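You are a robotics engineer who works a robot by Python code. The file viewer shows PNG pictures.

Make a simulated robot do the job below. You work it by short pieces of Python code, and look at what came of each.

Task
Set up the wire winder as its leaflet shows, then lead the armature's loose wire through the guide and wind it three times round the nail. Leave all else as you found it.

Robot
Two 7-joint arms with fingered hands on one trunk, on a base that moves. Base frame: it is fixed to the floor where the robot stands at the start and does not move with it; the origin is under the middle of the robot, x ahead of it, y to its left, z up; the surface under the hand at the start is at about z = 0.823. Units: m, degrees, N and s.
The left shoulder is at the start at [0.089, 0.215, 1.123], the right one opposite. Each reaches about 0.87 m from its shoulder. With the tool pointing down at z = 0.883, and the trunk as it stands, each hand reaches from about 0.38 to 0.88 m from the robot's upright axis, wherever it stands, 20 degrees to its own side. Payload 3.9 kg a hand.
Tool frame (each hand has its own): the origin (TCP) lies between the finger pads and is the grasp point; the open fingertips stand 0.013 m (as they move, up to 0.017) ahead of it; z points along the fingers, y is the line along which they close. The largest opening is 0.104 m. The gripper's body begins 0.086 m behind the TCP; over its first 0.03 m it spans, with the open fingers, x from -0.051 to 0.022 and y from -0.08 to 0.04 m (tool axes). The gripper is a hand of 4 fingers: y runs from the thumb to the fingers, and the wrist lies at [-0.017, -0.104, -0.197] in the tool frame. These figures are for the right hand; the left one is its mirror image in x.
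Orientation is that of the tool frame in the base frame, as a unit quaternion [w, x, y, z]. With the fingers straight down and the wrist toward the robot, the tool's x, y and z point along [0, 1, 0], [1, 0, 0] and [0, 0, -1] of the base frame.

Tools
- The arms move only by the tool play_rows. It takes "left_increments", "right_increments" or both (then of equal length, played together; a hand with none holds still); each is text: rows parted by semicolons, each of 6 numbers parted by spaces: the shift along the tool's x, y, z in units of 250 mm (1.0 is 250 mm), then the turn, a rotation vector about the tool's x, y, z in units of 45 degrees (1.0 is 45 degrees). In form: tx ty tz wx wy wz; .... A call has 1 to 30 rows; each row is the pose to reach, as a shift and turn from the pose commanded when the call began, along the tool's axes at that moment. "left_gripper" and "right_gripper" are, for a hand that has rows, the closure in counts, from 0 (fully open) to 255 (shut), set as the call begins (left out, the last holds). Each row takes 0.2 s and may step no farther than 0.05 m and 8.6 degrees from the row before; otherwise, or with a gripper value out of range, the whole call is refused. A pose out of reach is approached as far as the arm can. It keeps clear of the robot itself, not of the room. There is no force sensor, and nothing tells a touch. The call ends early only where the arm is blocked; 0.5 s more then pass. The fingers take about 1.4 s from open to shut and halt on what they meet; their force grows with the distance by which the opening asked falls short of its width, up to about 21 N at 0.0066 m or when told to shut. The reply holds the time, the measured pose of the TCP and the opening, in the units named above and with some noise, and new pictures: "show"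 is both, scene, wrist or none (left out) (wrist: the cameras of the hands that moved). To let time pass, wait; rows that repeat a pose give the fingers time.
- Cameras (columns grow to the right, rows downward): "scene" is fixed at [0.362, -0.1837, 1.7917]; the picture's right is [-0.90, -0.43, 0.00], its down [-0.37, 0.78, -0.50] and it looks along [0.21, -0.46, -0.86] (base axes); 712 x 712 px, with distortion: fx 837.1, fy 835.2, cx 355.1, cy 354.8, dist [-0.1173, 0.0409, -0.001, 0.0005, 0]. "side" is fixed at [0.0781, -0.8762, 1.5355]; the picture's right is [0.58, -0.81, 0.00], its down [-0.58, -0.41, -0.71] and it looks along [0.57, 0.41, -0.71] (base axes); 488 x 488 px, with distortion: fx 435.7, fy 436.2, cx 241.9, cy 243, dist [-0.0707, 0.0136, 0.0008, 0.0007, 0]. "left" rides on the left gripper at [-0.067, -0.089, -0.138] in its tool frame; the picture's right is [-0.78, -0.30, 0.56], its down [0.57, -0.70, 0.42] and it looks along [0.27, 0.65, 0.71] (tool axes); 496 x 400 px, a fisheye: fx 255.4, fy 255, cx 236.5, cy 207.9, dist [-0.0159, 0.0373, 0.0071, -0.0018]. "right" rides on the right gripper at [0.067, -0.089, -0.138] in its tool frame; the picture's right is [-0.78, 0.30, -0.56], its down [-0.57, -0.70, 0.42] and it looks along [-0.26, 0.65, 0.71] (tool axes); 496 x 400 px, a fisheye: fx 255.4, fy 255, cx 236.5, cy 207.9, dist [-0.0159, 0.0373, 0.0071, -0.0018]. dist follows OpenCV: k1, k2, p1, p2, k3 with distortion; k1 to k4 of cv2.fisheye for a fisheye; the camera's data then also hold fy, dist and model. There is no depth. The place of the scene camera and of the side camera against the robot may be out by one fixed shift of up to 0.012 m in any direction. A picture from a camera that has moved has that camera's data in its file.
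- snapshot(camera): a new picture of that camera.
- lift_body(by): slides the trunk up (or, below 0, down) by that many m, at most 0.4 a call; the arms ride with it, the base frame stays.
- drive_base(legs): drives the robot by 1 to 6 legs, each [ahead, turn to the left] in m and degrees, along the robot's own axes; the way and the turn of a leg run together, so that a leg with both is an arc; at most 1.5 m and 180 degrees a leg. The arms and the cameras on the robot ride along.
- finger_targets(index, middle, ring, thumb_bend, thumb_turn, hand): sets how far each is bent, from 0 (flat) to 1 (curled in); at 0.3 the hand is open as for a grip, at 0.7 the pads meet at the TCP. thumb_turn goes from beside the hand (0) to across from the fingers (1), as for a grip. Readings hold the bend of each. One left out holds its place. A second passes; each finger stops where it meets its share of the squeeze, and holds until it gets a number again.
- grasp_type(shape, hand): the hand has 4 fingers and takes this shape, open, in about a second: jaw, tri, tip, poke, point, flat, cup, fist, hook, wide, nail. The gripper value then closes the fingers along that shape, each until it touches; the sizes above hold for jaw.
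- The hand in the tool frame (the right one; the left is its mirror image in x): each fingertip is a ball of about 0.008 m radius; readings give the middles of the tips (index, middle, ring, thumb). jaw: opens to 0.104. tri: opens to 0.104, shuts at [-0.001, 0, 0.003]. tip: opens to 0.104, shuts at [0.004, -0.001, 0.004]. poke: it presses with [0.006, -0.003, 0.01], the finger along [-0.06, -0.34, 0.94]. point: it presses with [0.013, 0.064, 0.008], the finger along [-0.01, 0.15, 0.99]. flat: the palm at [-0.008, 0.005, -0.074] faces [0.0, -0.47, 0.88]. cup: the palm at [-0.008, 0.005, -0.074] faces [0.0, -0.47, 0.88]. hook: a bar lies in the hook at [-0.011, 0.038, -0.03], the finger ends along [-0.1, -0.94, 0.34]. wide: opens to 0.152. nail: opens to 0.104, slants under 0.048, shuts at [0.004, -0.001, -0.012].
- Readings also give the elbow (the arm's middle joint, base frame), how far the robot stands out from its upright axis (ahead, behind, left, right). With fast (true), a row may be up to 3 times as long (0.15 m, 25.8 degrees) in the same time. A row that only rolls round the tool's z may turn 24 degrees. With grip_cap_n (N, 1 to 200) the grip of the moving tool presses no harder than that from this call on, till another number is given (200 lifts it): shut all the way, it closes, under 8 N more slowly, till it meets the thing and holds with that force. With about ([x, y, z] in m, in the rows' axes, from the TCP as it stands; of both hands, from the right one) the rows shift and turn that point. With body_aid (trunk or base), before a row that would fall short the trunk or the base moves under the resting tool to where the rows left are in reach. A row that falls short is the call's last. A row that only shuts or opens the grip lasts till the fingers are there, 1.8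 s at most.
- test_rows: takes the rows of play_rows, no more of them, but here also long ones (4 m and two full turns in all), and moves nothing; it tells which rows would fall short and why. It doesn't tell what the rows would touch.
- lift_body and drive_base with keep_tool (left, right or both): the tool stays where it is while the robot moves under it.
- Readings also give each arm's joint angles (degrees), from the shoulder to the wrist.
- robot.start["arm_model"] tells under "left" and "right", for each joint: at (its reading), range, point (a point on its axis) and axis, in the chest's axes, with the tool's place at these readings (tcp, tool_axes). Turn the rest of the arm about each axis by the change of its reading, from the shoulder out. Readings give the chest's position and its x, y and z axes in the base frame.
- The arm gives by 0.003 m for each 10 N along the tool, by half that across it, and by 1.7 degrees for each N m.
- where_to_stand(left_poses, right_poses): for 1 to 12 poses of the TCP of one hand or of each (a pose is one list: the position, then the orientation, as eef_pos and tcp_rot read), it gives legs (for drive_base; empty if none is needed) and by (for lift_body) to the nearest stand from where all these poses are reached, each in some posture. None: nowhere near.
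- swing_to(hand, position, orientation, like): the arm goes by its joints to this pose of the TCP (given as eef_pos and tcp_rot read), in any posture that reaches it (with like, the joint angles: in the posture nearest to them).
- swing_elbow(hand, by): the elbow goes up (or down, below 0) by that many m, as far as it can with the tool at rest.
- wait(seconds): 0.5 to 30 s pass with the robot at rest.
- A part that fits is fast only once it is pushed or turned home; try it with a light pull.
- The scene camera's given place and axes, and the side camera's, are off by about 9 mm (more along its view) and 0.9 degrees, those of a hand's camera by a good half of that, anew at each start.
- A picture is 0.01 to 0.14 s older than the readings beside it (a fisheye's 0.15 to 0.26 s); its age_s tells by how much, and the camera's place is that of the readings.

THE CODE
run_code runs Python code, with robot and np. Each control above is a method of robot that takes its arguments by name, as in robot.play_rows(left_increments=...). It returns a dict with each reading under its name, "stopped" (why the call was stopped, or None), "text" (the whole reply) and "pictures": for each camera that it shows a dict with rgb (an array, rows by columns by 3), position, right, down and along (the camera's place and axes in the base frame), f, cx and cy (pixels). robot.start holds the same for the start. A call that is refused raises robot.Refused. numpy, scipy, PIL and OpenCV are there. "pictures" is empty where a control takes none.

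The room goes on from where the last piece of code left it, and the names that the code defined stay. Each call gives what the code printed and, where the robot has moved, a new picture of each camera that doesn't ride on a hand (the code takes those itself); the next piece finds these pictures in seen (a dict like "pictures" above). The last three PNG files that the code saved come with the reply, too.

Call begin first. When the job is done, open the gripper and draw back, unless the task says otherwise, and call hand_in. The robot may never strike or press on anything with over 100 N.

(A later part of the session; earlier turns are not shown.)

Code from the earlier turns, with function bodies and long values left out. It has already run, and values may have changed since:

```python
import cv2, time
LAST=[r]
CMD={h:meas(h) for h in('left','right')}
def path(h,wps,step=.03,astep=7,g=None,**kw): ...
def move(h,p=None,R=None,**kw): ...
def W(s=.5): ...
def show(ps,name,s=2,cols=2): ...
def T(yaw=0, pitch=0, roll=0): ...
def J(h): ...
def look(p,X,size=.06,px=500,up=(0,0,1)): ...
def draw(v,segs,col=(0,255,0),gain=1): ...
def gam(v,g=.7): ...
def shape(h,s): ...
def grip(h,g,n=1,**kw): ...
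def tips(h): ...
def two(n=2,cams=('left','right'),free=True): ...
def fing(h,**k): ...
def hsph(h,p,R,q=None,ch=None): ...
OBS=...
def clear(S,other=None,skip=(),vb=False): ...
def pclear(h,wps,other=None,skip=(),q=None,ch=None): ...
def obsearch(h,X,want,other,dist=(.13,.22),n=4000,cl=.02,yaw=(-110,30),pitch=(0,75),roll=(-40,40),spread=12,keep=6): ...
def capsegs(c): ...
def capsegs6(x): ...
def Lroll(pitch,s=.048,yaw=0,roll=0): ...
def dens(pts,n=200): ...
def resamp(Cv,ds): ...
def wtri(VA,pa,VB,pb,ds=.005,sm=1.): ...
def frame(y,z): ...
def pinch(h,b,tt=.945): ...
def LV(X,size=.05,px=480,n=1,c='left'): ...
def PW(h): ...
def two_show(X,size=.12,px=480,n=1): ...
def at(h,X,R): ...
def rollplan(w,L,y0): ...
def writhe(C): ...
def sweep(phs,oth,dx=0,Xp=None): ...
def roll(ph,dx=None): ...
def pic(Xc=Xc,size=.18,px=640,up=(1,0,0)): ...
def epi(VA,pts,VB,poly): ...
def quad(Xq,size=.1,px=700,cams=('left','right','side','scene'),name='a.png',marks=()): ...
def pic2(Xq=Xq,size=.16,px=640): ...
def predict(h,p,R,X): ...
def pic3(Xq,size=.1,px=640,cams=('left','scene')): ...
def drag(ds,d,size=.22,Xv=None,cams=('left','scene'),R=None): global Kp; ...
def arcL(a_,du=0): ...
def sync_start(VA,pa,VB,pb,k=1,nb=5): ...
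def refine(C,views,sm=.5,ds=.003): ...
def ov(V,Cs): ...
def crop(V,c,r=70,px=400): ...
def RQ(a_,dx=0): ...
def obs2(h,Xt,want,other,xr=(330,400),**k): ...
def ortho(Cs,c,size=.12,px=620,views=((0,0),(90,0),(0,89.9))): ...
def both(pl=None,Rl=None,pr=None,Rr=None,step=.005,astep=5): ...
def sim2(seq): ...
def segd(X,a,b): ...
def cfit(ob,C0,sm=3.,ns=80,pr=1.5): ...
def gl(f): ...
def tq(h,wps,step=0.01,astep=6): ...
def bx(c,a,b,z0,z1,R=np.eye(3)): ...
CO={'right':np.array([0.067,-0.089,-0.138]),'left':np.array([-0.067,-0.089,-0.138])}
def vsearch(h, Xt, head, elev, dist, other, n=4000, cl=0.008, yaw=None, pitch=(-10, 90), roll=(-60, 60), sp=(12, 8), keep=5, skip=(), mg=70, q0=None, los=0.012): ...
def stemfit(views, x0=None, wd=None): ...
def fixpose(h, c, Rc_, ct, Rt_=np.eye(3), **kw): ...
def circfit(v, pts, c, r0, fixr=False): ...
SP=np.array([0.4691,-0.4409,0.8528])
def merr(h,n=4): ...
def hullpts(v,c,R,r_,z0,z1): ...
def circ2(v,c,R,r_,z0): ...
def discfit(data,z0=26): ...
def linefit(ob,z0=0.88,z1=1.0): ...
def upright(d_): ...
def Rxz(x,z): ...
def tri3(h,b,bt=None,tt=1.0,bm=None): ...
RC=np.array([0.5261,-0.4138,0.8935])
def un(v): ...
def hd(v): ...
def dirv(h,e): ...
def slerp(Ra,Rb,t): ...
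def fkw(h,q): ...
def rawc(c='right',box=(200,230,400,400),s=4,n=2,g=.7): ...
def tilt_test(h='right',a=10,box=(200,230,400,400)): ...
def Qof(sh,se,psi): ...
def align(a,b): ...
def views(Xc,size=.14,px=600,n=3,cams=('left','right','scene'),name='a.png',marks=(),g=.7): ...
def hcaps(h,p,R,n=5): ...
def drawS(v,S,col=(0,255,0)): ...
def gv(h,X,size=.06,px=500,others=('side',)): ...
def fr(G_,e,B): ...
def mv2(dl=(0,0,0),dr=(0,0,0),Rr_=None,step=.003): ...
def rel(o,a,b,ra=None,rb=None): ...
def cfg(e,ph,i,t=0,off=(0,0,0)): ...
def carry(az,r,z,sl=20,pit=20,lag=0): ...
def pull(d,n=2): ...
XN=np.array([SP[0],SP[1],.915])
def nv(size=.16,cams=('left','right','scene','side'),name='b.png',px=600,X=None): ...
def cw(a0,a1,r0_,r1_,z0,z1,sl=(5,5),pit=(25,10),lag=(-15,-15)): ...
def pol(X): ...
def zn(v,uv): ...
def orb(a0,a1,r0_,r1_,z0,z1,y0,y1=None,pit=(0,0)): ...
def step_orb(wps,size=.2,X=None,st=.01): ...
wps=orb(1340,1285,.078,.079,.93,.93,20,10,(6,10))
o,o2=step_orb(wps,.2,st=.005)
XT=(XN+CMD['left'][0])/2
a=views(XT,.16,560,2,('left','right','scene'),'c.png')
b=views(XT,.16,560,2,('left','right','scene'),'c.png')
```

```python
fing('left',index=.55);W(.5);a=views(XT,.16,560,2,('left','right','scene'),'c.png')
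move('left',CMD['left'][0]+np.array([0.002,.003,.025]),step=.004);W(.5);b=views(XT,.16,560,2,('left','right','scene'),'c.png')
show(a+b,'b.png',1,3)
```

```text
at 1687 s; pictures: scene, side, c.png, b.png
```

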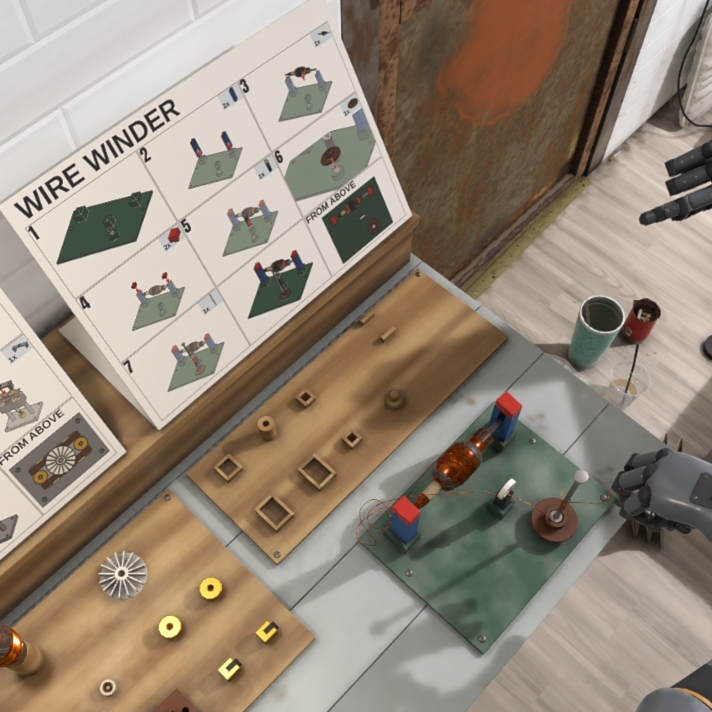

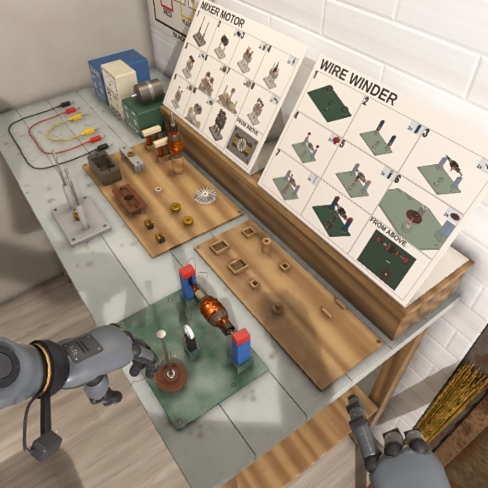

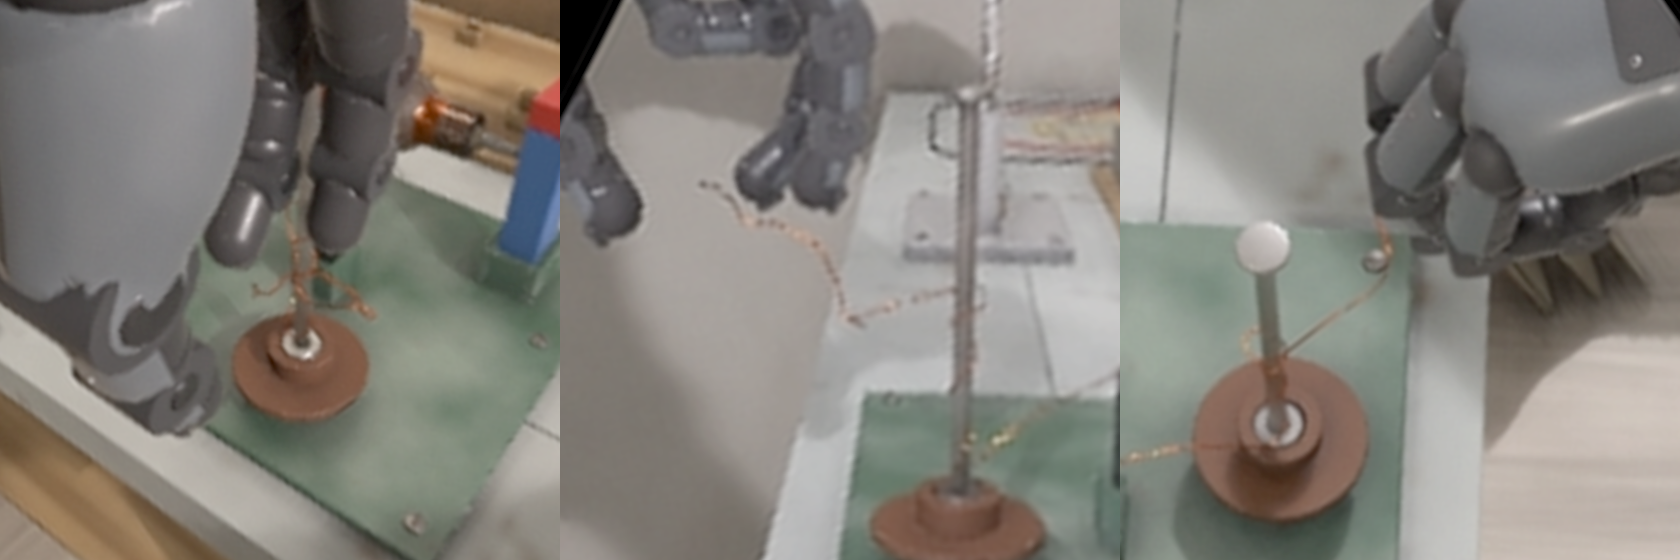

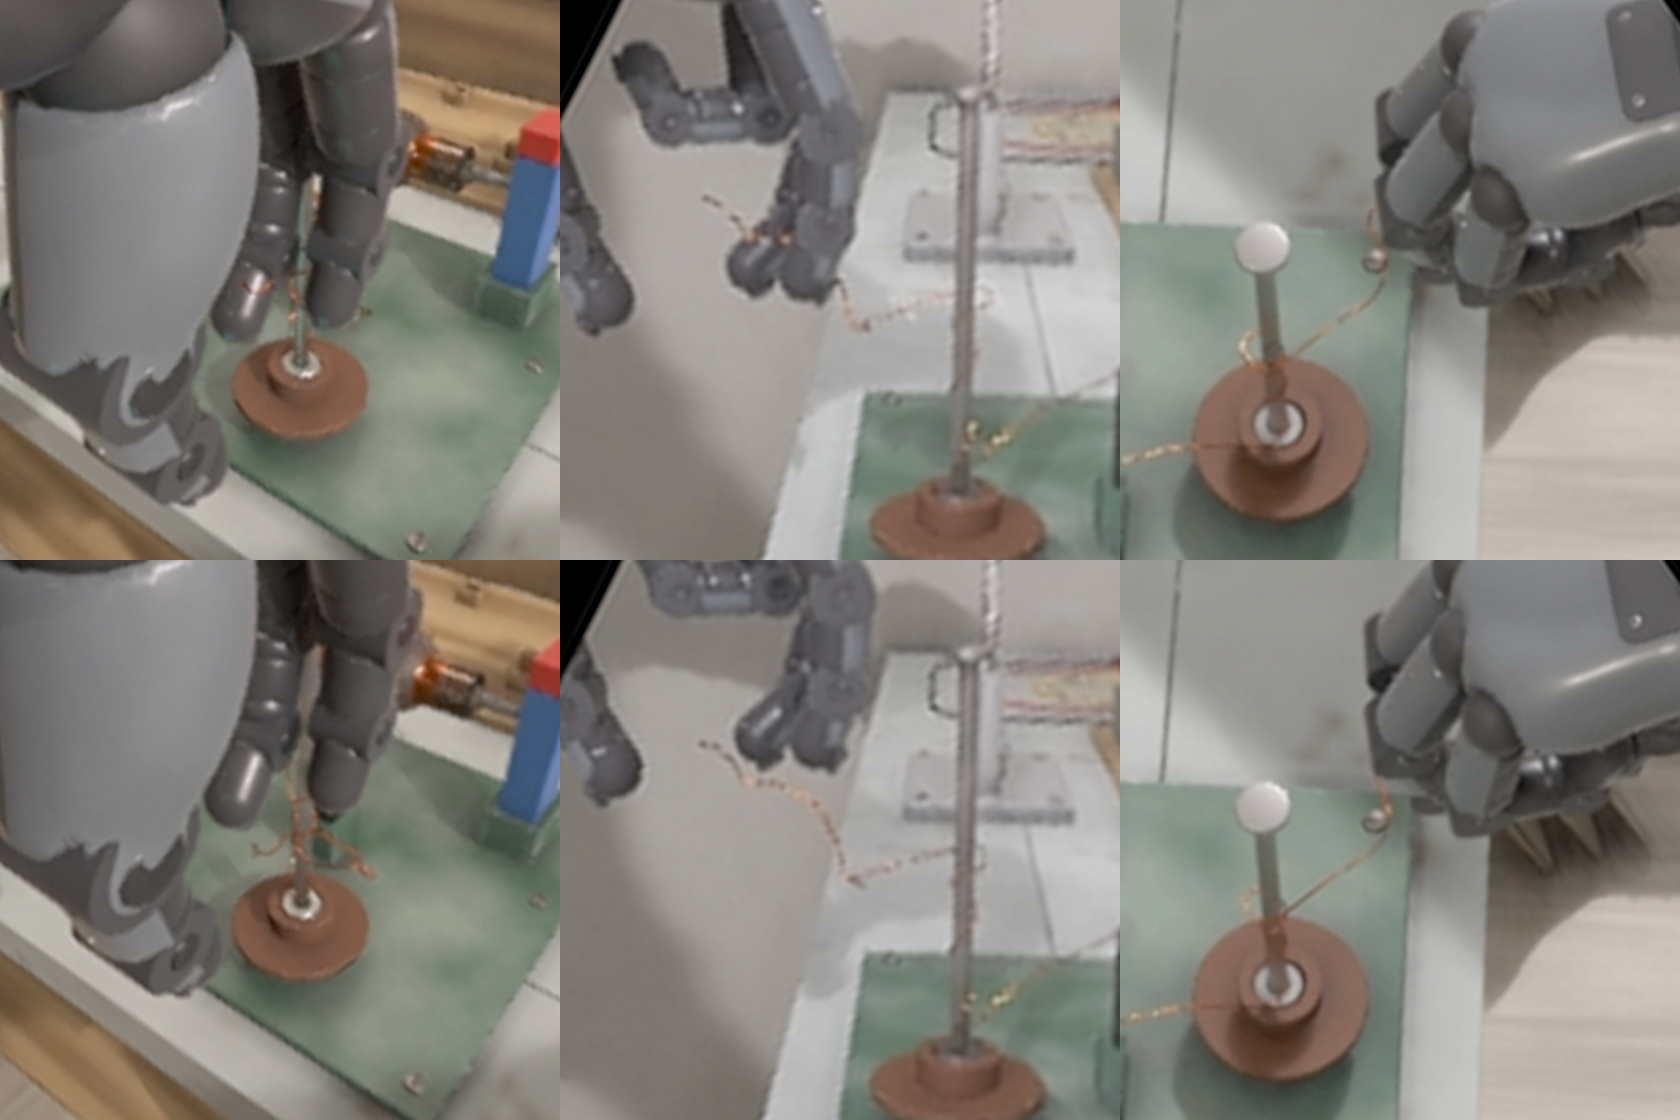

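```python
move('left',CMD['left'][0]+np.array([0,.005,.05]),step=.01)
shape('left','tri');tri3('left',.68)
pL=np.array([0.50,-0.335,0.985]);RL_=T(-35,58,10)
wps=[(np.array([0.42,-0.36,1.05]),T(-10,30,5)),(pL+np.array([0,.01,.03]),RL_)]
print(pclear('left',wps,hsph('right',*CMD['right'],np.array(J('right')))),tq('left',wps,.03))
print(pL+RL_@CO['left'],predict('left',pL,RL_,XN))
pR2=np.array([0.525,-0.575,0.95]);RR2=T(80,40,-72)
wr=[(np.array([0.55,-0.66,1.0]),T(82,38,-60)),(pR2,RR2)]
print(pclear('right',wr),tq('right',wr,.03),pR2+RR2@CO['right'],predict('right',pR2,RR2,XN))
```

```text
tri3 0.68 [[-7.5, 19.3, 6.0], [11.0, 25.9, 6.8], [0.4, -11.4, 3.5]] [0.6, 0.54, 0.95, 0.69, 1.0]
(np.float64(0.048), 'nail', 'margin', 9, 'err', np.float64(0.0), array([ 21.,  57., -54., 103., -86., -31., 135.])) every row is in reach
[ 0.3234 -0.3212  0.9754] [419.9944 226.8267]
(np.float64(0.078), 'postR', 'margin', 41, 'err', np.float64(0.0), array([ -6.,  18., -18.,  91., -18.,  25., -14.])) every row is in reach [ 0.3659 -0.6024  0.8766] [165.3131  62.1876]
at 1691 s; pictures: scene, side
```

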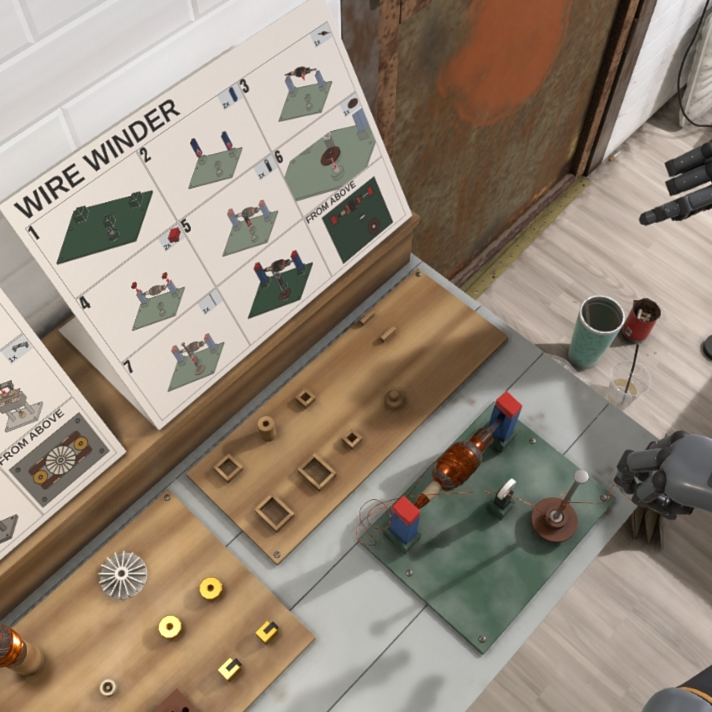

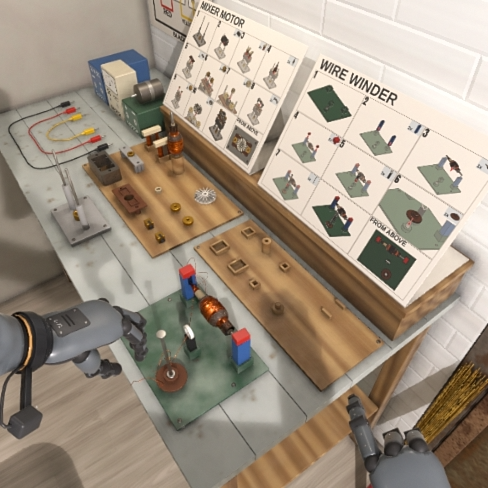

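```python
OBS['tail']=([0.46,-0.445,0.915],[0.39,-0.495,0.945],0.015)
shape('right','tri');tri3('right',.68);tri3('right',.68);tri3('left',.68)
path('left',wps,step=.02)
print(pclear('right',wr,hsph('left',*CMD['left'],np.array(J('left')))))
path('right',wr,step=.02);W(1)
o=views([SP[0],SP[1],.895],.085,800,5,('left','right'),'b.png')
o2=views([0.47,-0.44,.90],.2,600,3,('left','right','scene','side'),'c.png',marks=[RC,[SP[0],SP[1],.977]])
```

```text
tri3 0.68 [[8.2, 19.4, 5.4], [-11.2, 24.9, 5.9], [-2.4, -19.2, 5.0]] [0.6, 0.55, 0.95, 0.67, 1.0]
tri3 0.68 [[7.6, 11.1, 2.8], [-11.0, 9.9, 4.2], [-0.2, -11.7, 3.2]] [0.68, 0.68, 0.95, 0.68, 1.0]
tri3 0.68 [[-8.8, 11.2, 4.3], [10.8, 9.4, 3.7], [-0.4, -10.6, 2.7]] [0.68, 0.68, 0.95, 0.69, 1.0]
(np.float64(0.055), 'tail', 'margin', 41, 'err', np.float64(0.0), array([ -6.,  18., -17.,  92., -18.,  25., -14.]))
at 1702 s; pictures: scene, side, b.png, c.png
```

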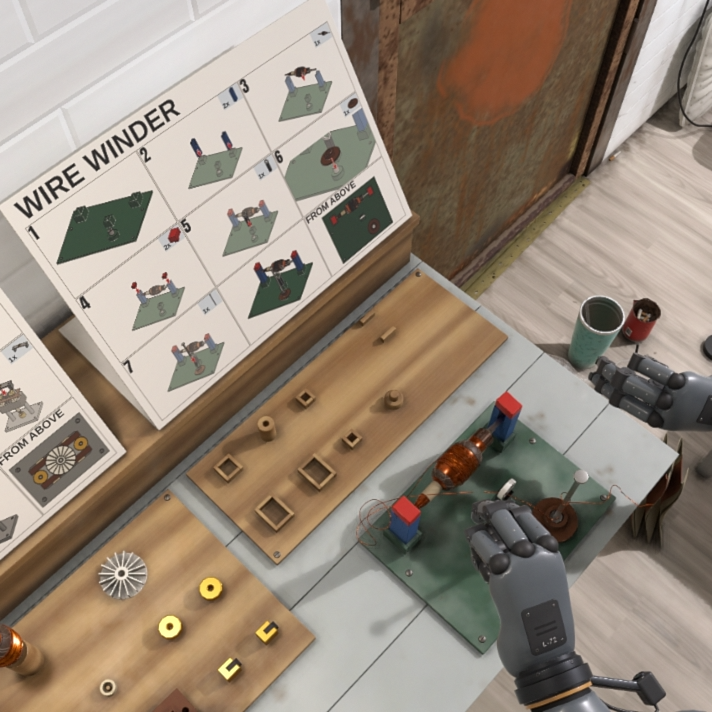

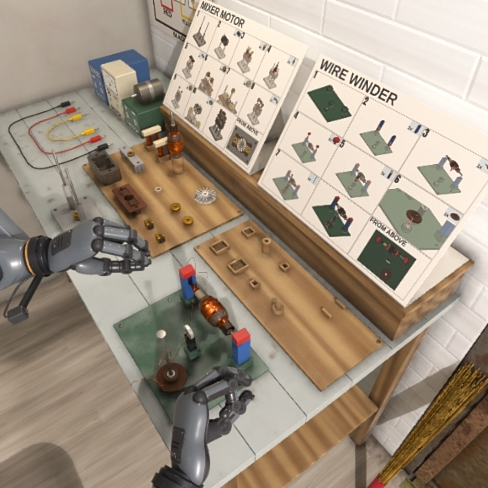

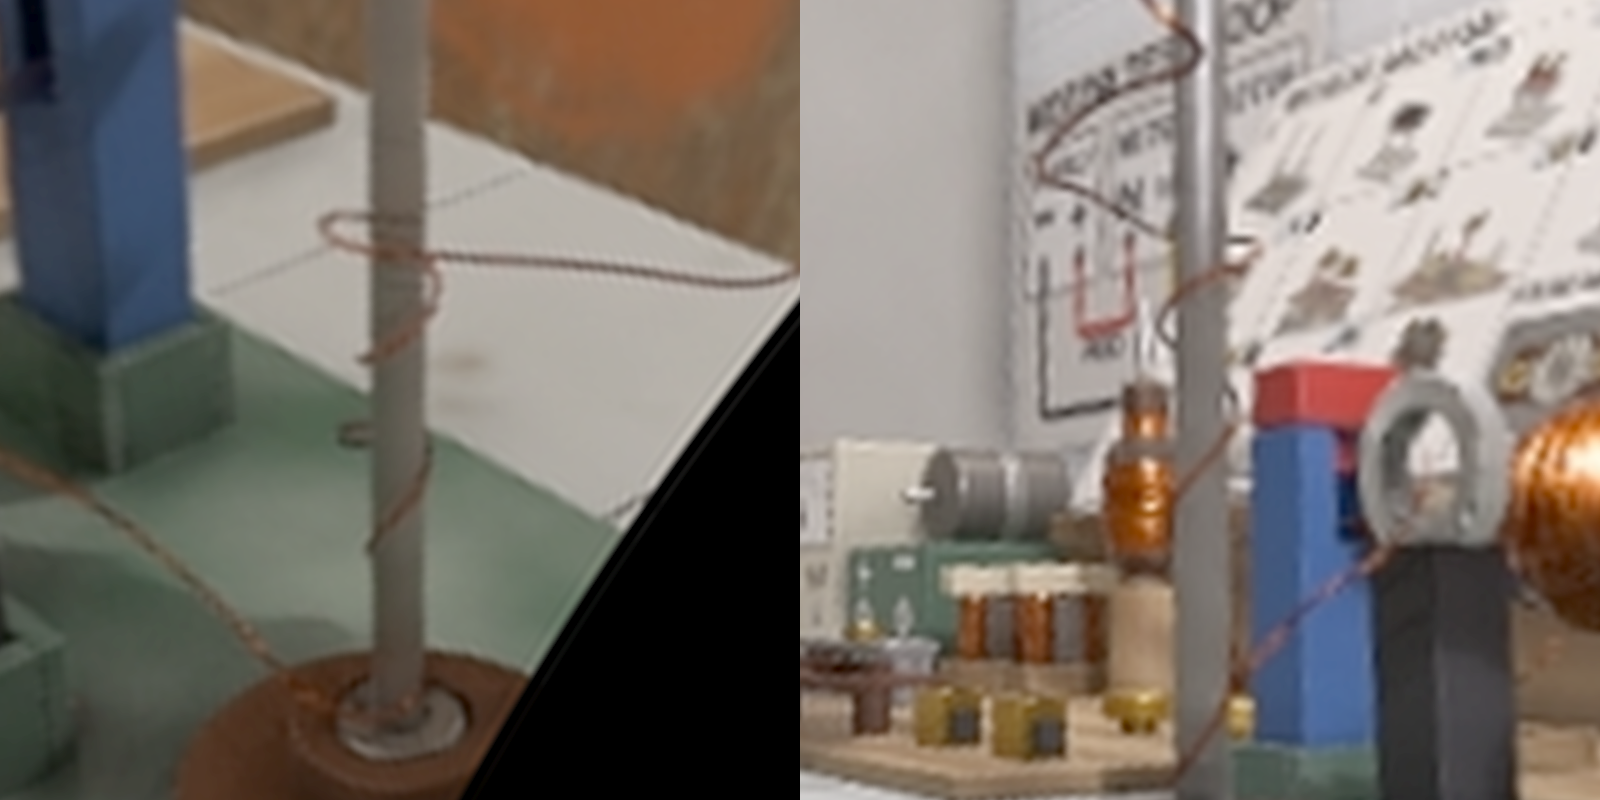

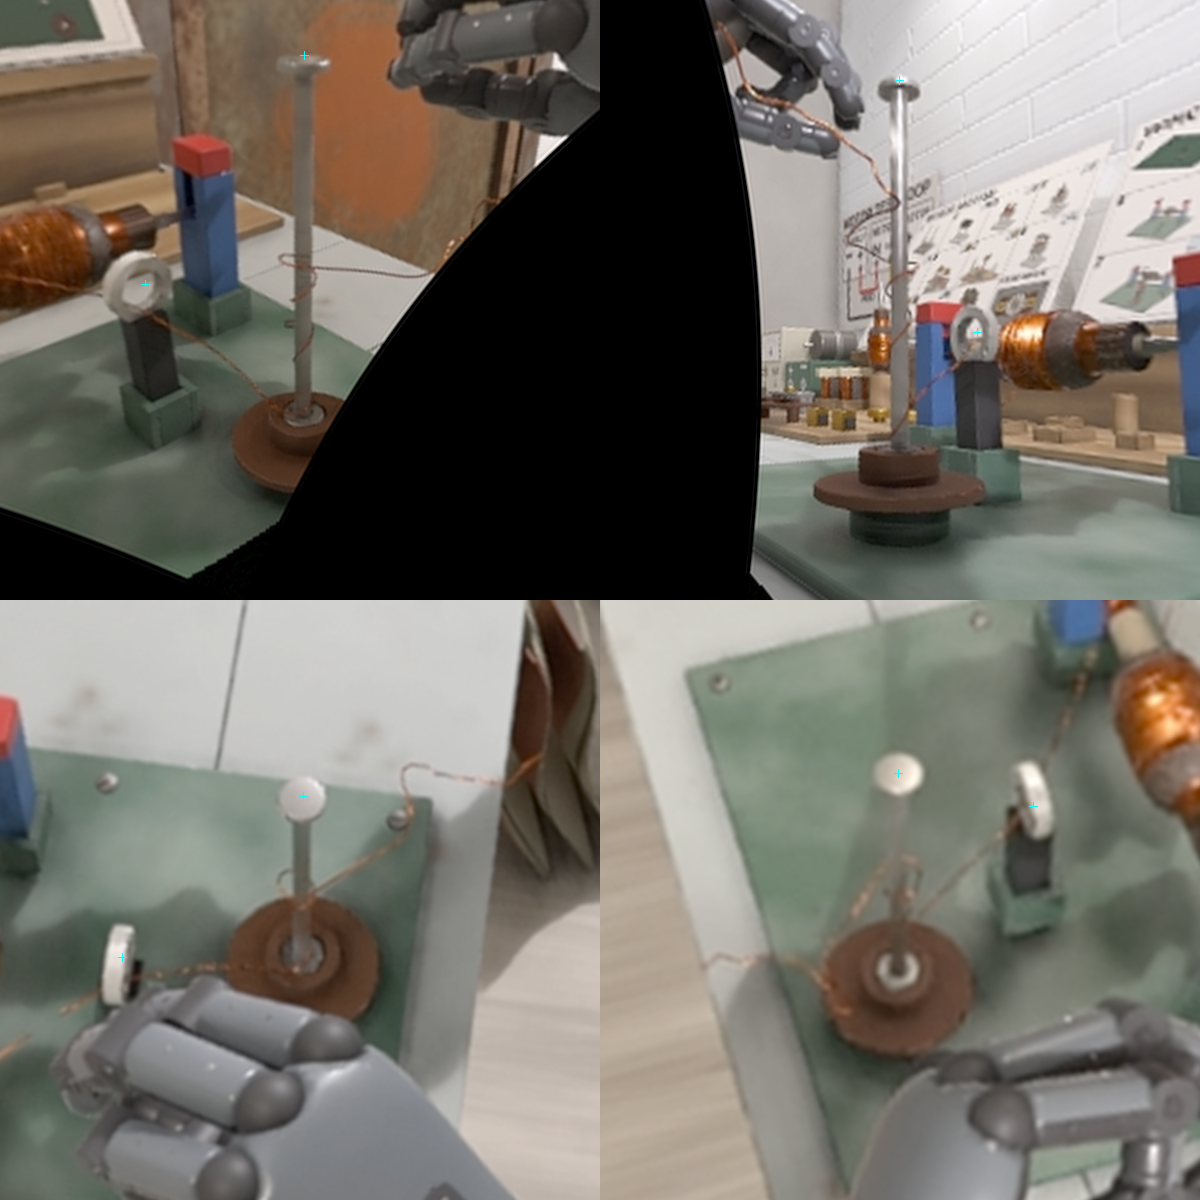

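```python
vs=two(5,('left','right'))
def zm(v,X,size,segs,px=640):
    w_=gam(look(v,X,size,px),.7);w_['rgb']=np.ascontiguousarray(w_['rgb']);return draw(w_,segs,(0,255,255))
G0=np.array([RC[0],RC[1],.87])
segs=[[[RC[0],RC[1],.83],[RC[0],RC[1],.915]],[RC],[[RC[0],RC[1],.9065]]]
g=[zm(v,G0,.095,segs) for v in vs]
pr=[zm(v,[.586,-.4827,.88],.12,[[[.5861,-.4827,.83],[.5861,-.4827,.9215]],[[.5861,-.4827,.9215]]]) for v in vs]
show(g+pr,'b.png',1,2)
pl=[zm(v,[.586,-.3087,.88],.13,[[[.5861,-.3087,.83],[.5861,-.3087,.9215]],[[.5861,-.3087,.9215]]]) for v in vs]
dn=[zm(v,[SP[0],SP[1],.905],.17,[[[SP[0],SP[1],.977]],[[SP[0],SP[1],.851]]]) for v in vs]
show(pl+dn,'c.png',1,2)
```

```text
at 1702 s; pictures: b.png, c.png
```

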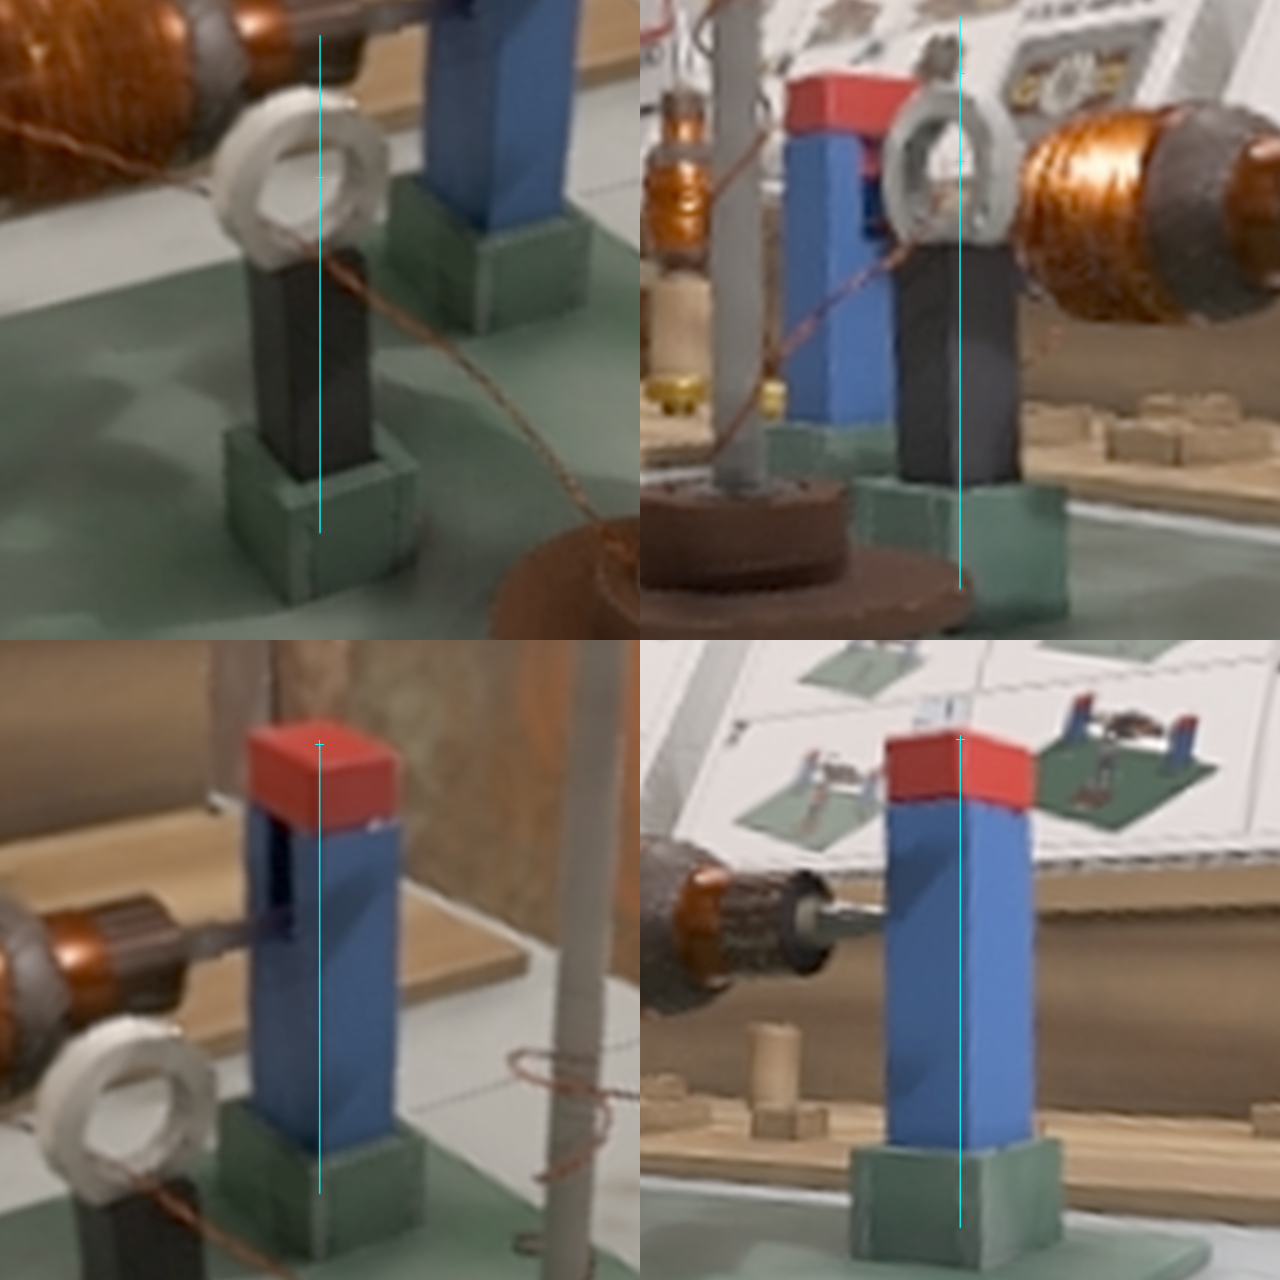

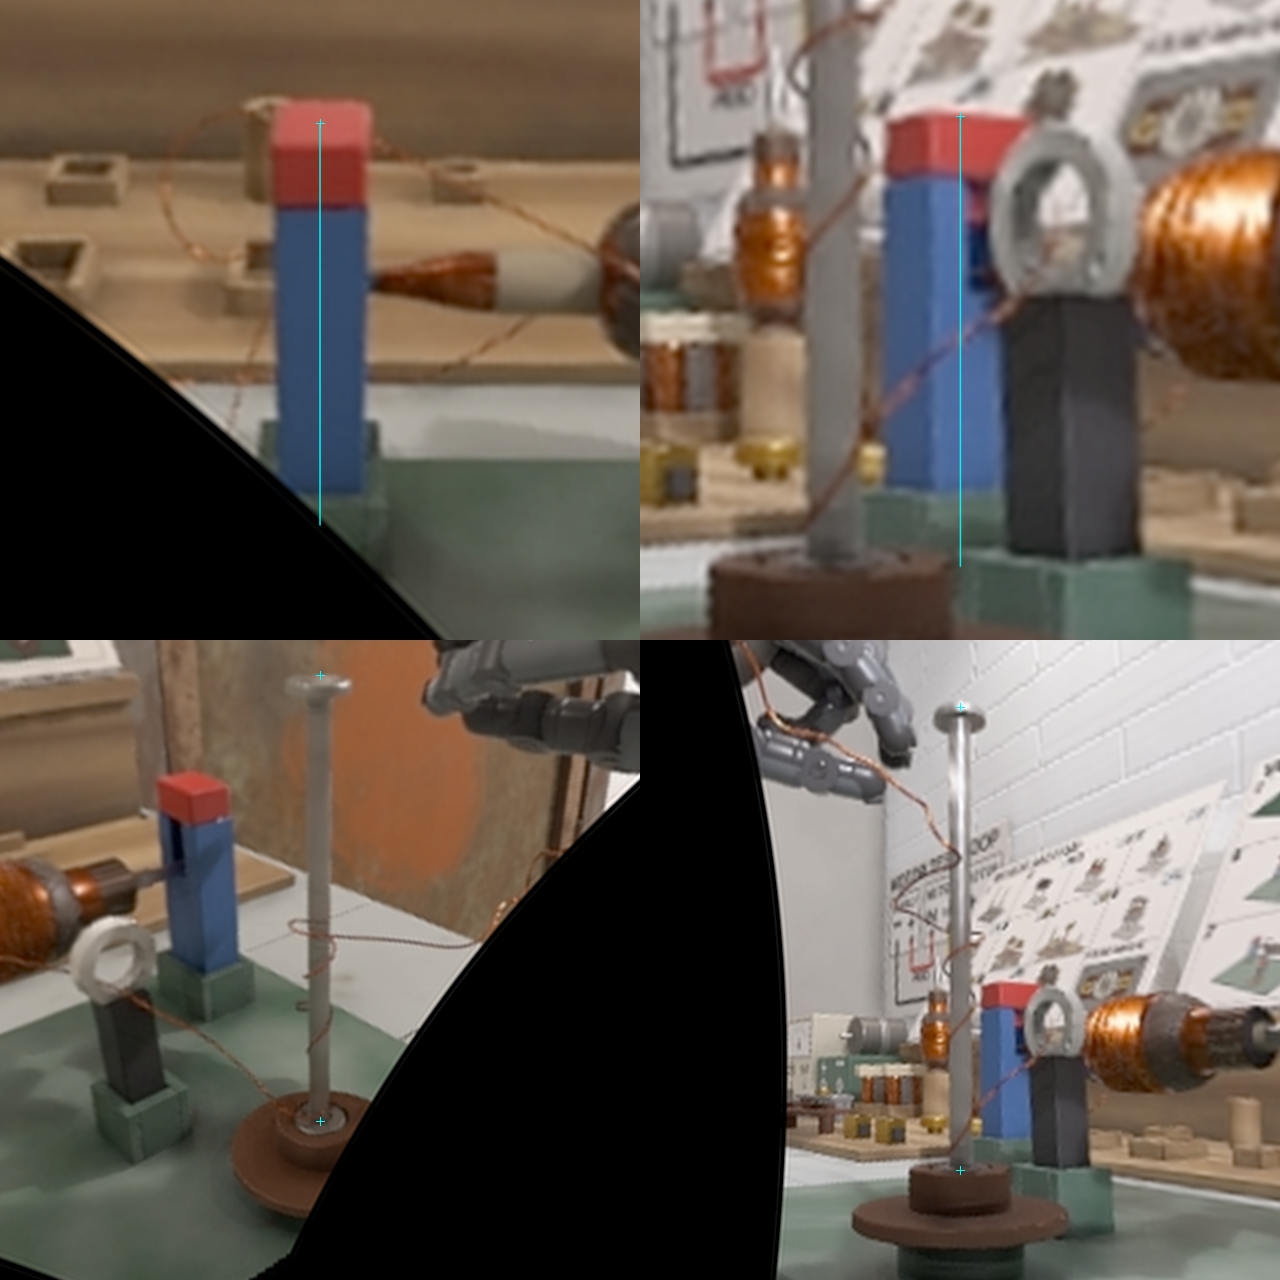

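```python
wl=[(CMD['left'][0]+np.array([-.02,.03,.05]),CMD['left'][1]),(np.array([0.36,-0.17,1.12]),T(-25,40,5))]
wr=[(CMD['right'][0]+np.array([0,-.06,.05]),CMD['right'][1]),(np.array([0.42,-0.74,1.08]),T(55,35,-40))]
print(pclear('left',wl),tq('left',wl,.03));print(pclear('right',wr),tq('right',wr,.03))
path('left',wl,step=.02);path('right',wr,step=.02)
shape('left','jaw');shape('right','jaw');grip('left',0,3);grip('right',0,3)
W(15)
print(CMD['left'][0],CMD['right'][0],LAST[0].get('left_gripper_opening'),[k for k in LAST[0] if 'open' in k])
o=views([0.53,-0.40,.90],.33,700,4,('left','right','scene','side'),'b.png')
o2=views([SP[0]+.01,SP[1],.90],.14,480,4,('left','right','scene','side'),'c.png');show(o2,'c.png',1,4)
```

```text
(np.float64(0.108), 'nail', 'margin', 3, 'err', np.float64(0.0), array([-56.,  81.,  24., 141., -50., -13., 117.])) every row is in reach
(np.float64(0.072), 'tail', 'margin', 20, 'err', np.float64(0.0), array([-36.,  64.,   9., 124., -18.,   8.,  44.])) every row is in reach
[ 0.36 -0.17  1.12] [ 0.42 -0.74  1.08] None []
at 1745 s; pictures: scene, side, b.png, c.png
```

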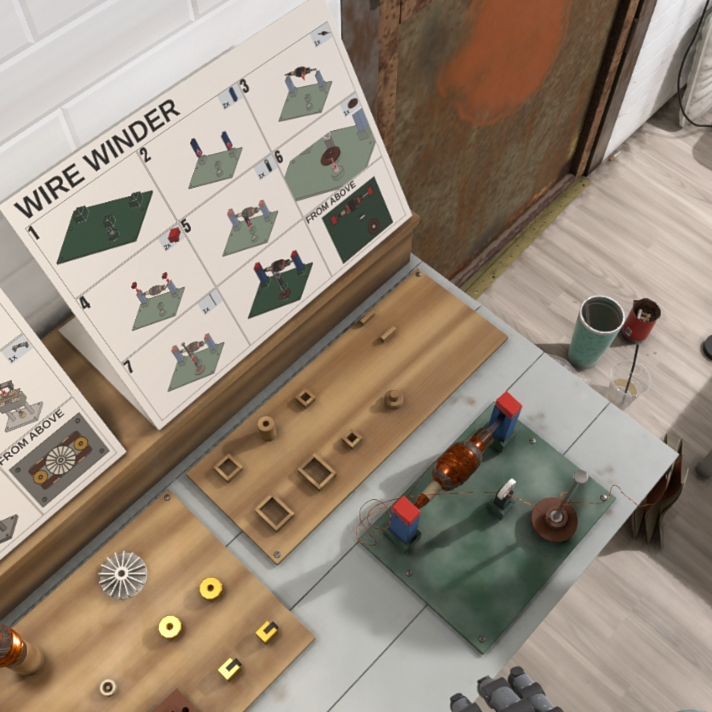

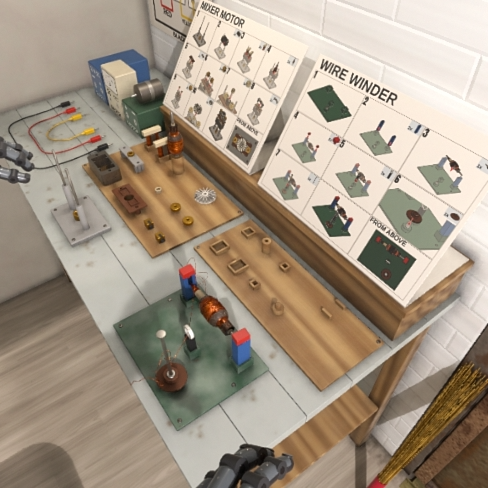

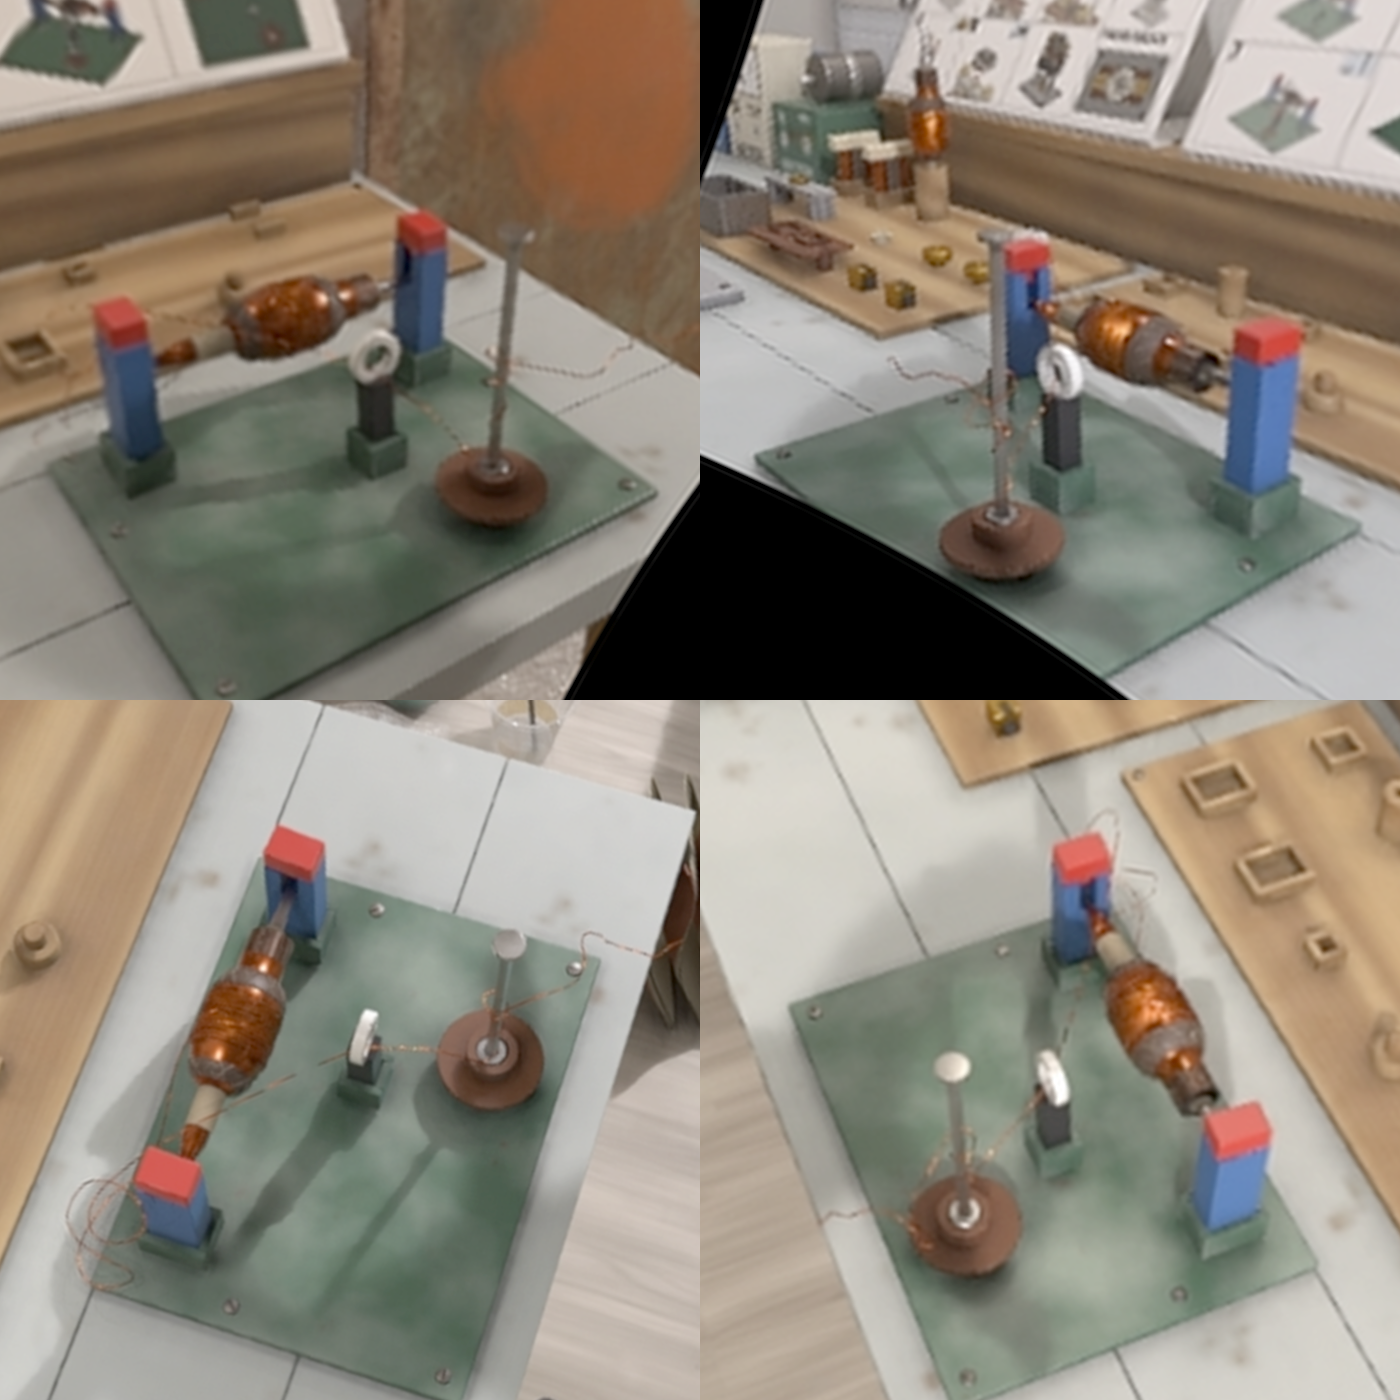

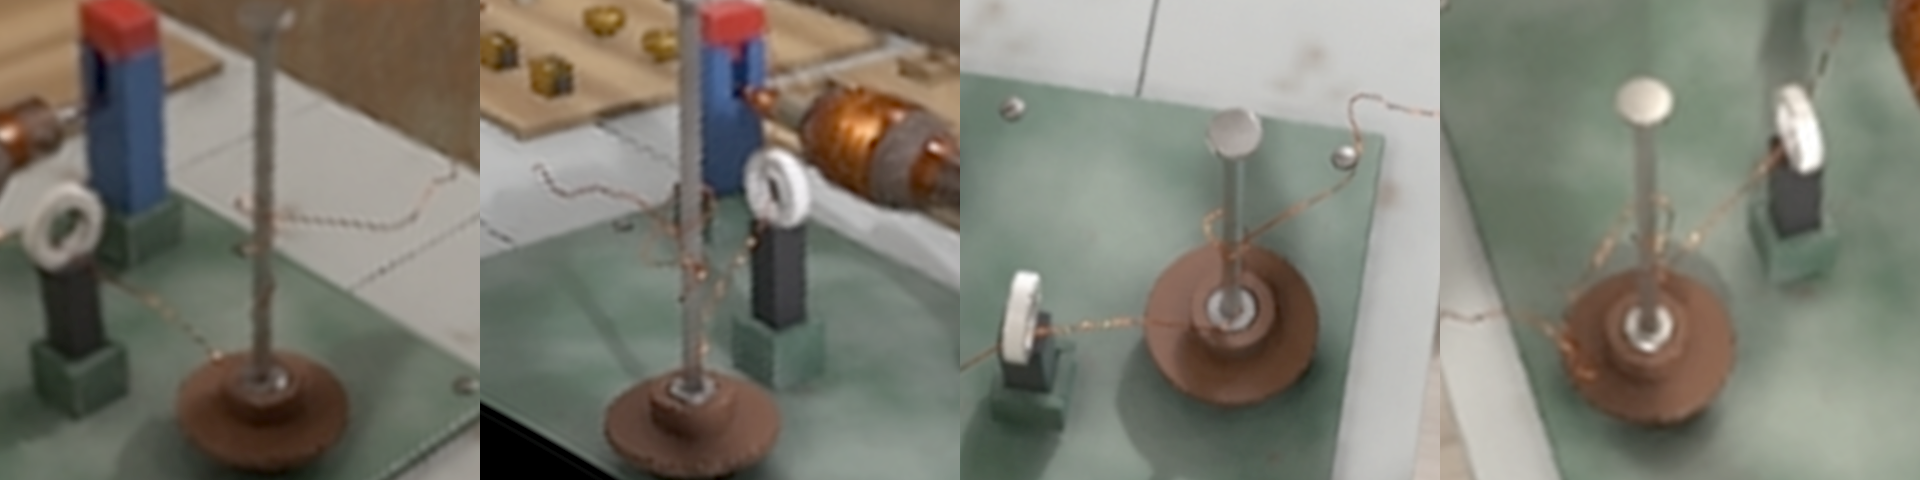

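```python
st=robot.start['pictures']
now={c:robot.snapshot(camera=c)['pictures'][c] for c in('scene','side')}
rs=lambda p:dict(rgb=cv2.resize(p['rgb'],(712,712),interpolation=cv2.INTER_CUBIC))
show([rs(st['scene']),rs(now['scene']),rs(st['side']),rs(now['side'])],'e.png',1,2)
print(tips('left').round(3).tolist(),tips('right').round(3).tolist())
```

```text
[[-0.011, 0.055, 0.004], [0.011, 0.06, 0.004], [0.035, 0.06, 0.001], [0.0, -0.06, 0.001]] [[0.012, 0.057, 0.003], [-0.011, 0.059, 0.004], [-0.036, 0.059, 0.0], [-0.0, -0.06, 0.001]]
at 1748 s; pictures: e.png
```

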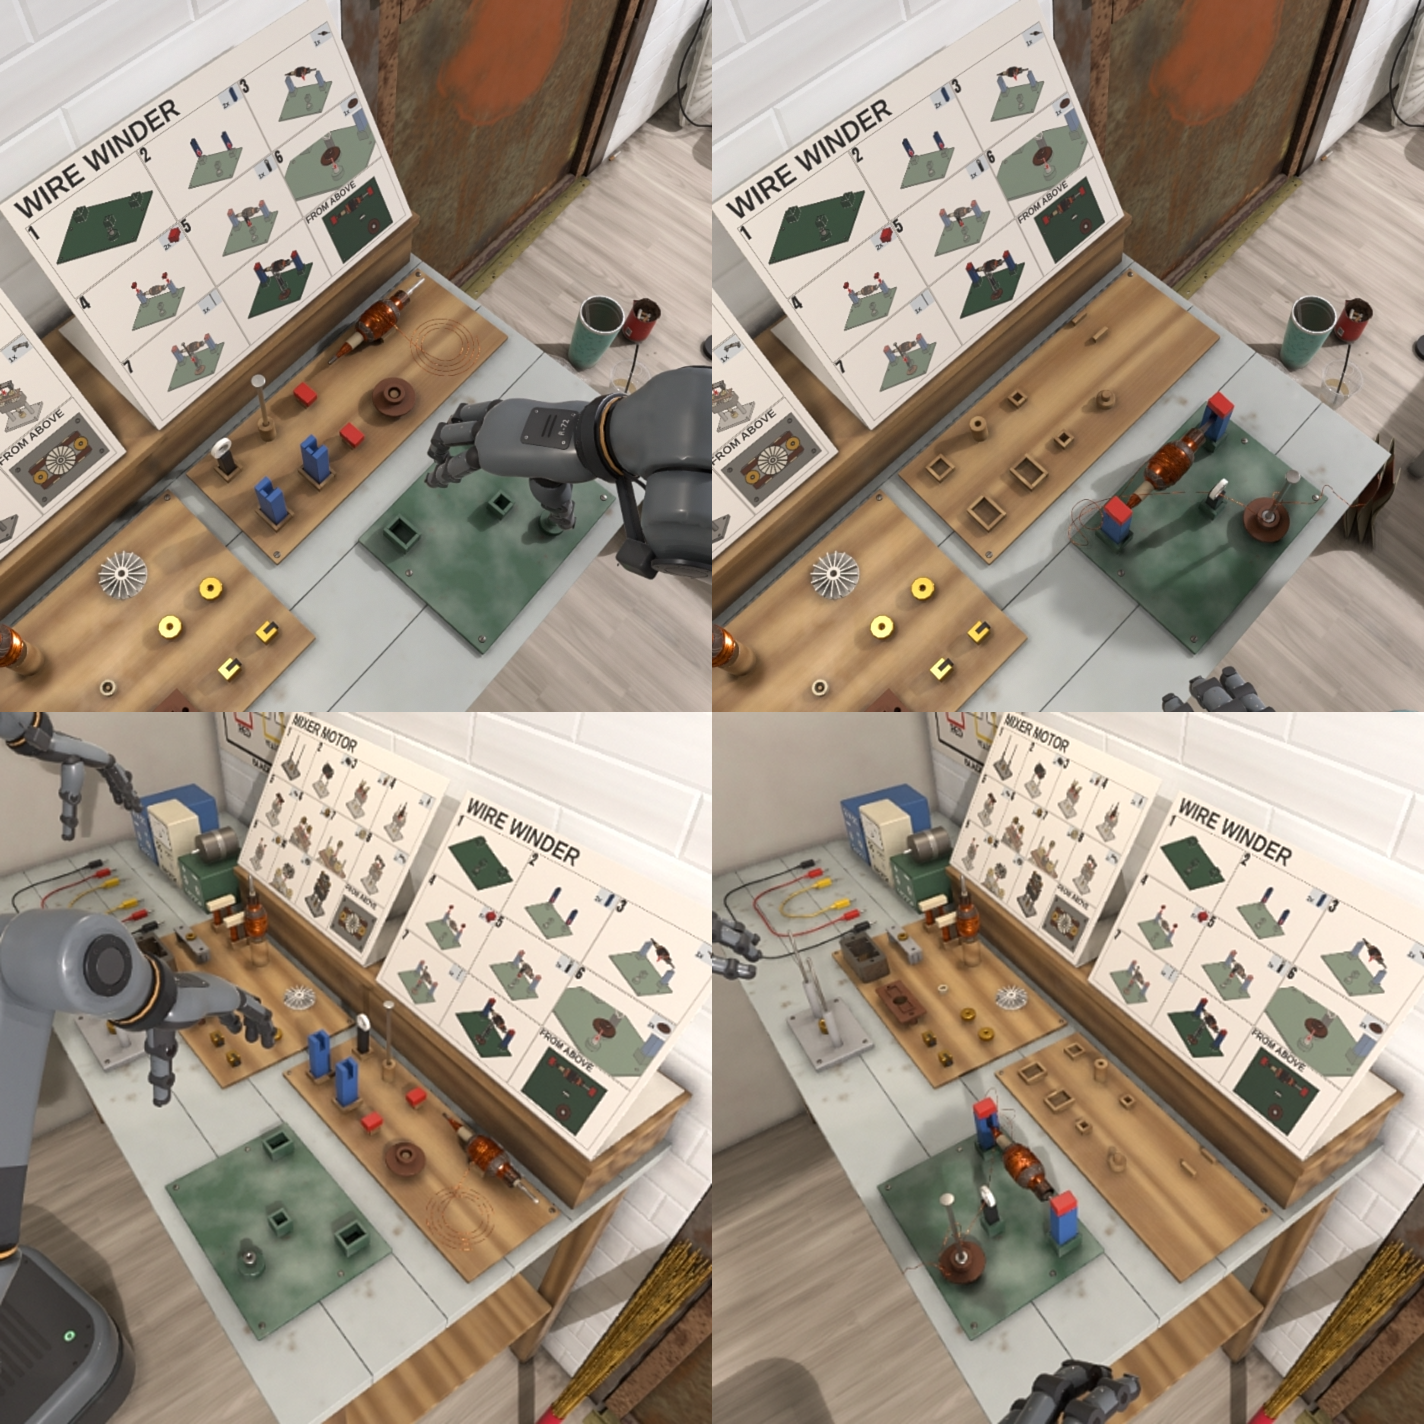

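Request:
hand_in()

```text
Handed in.
```

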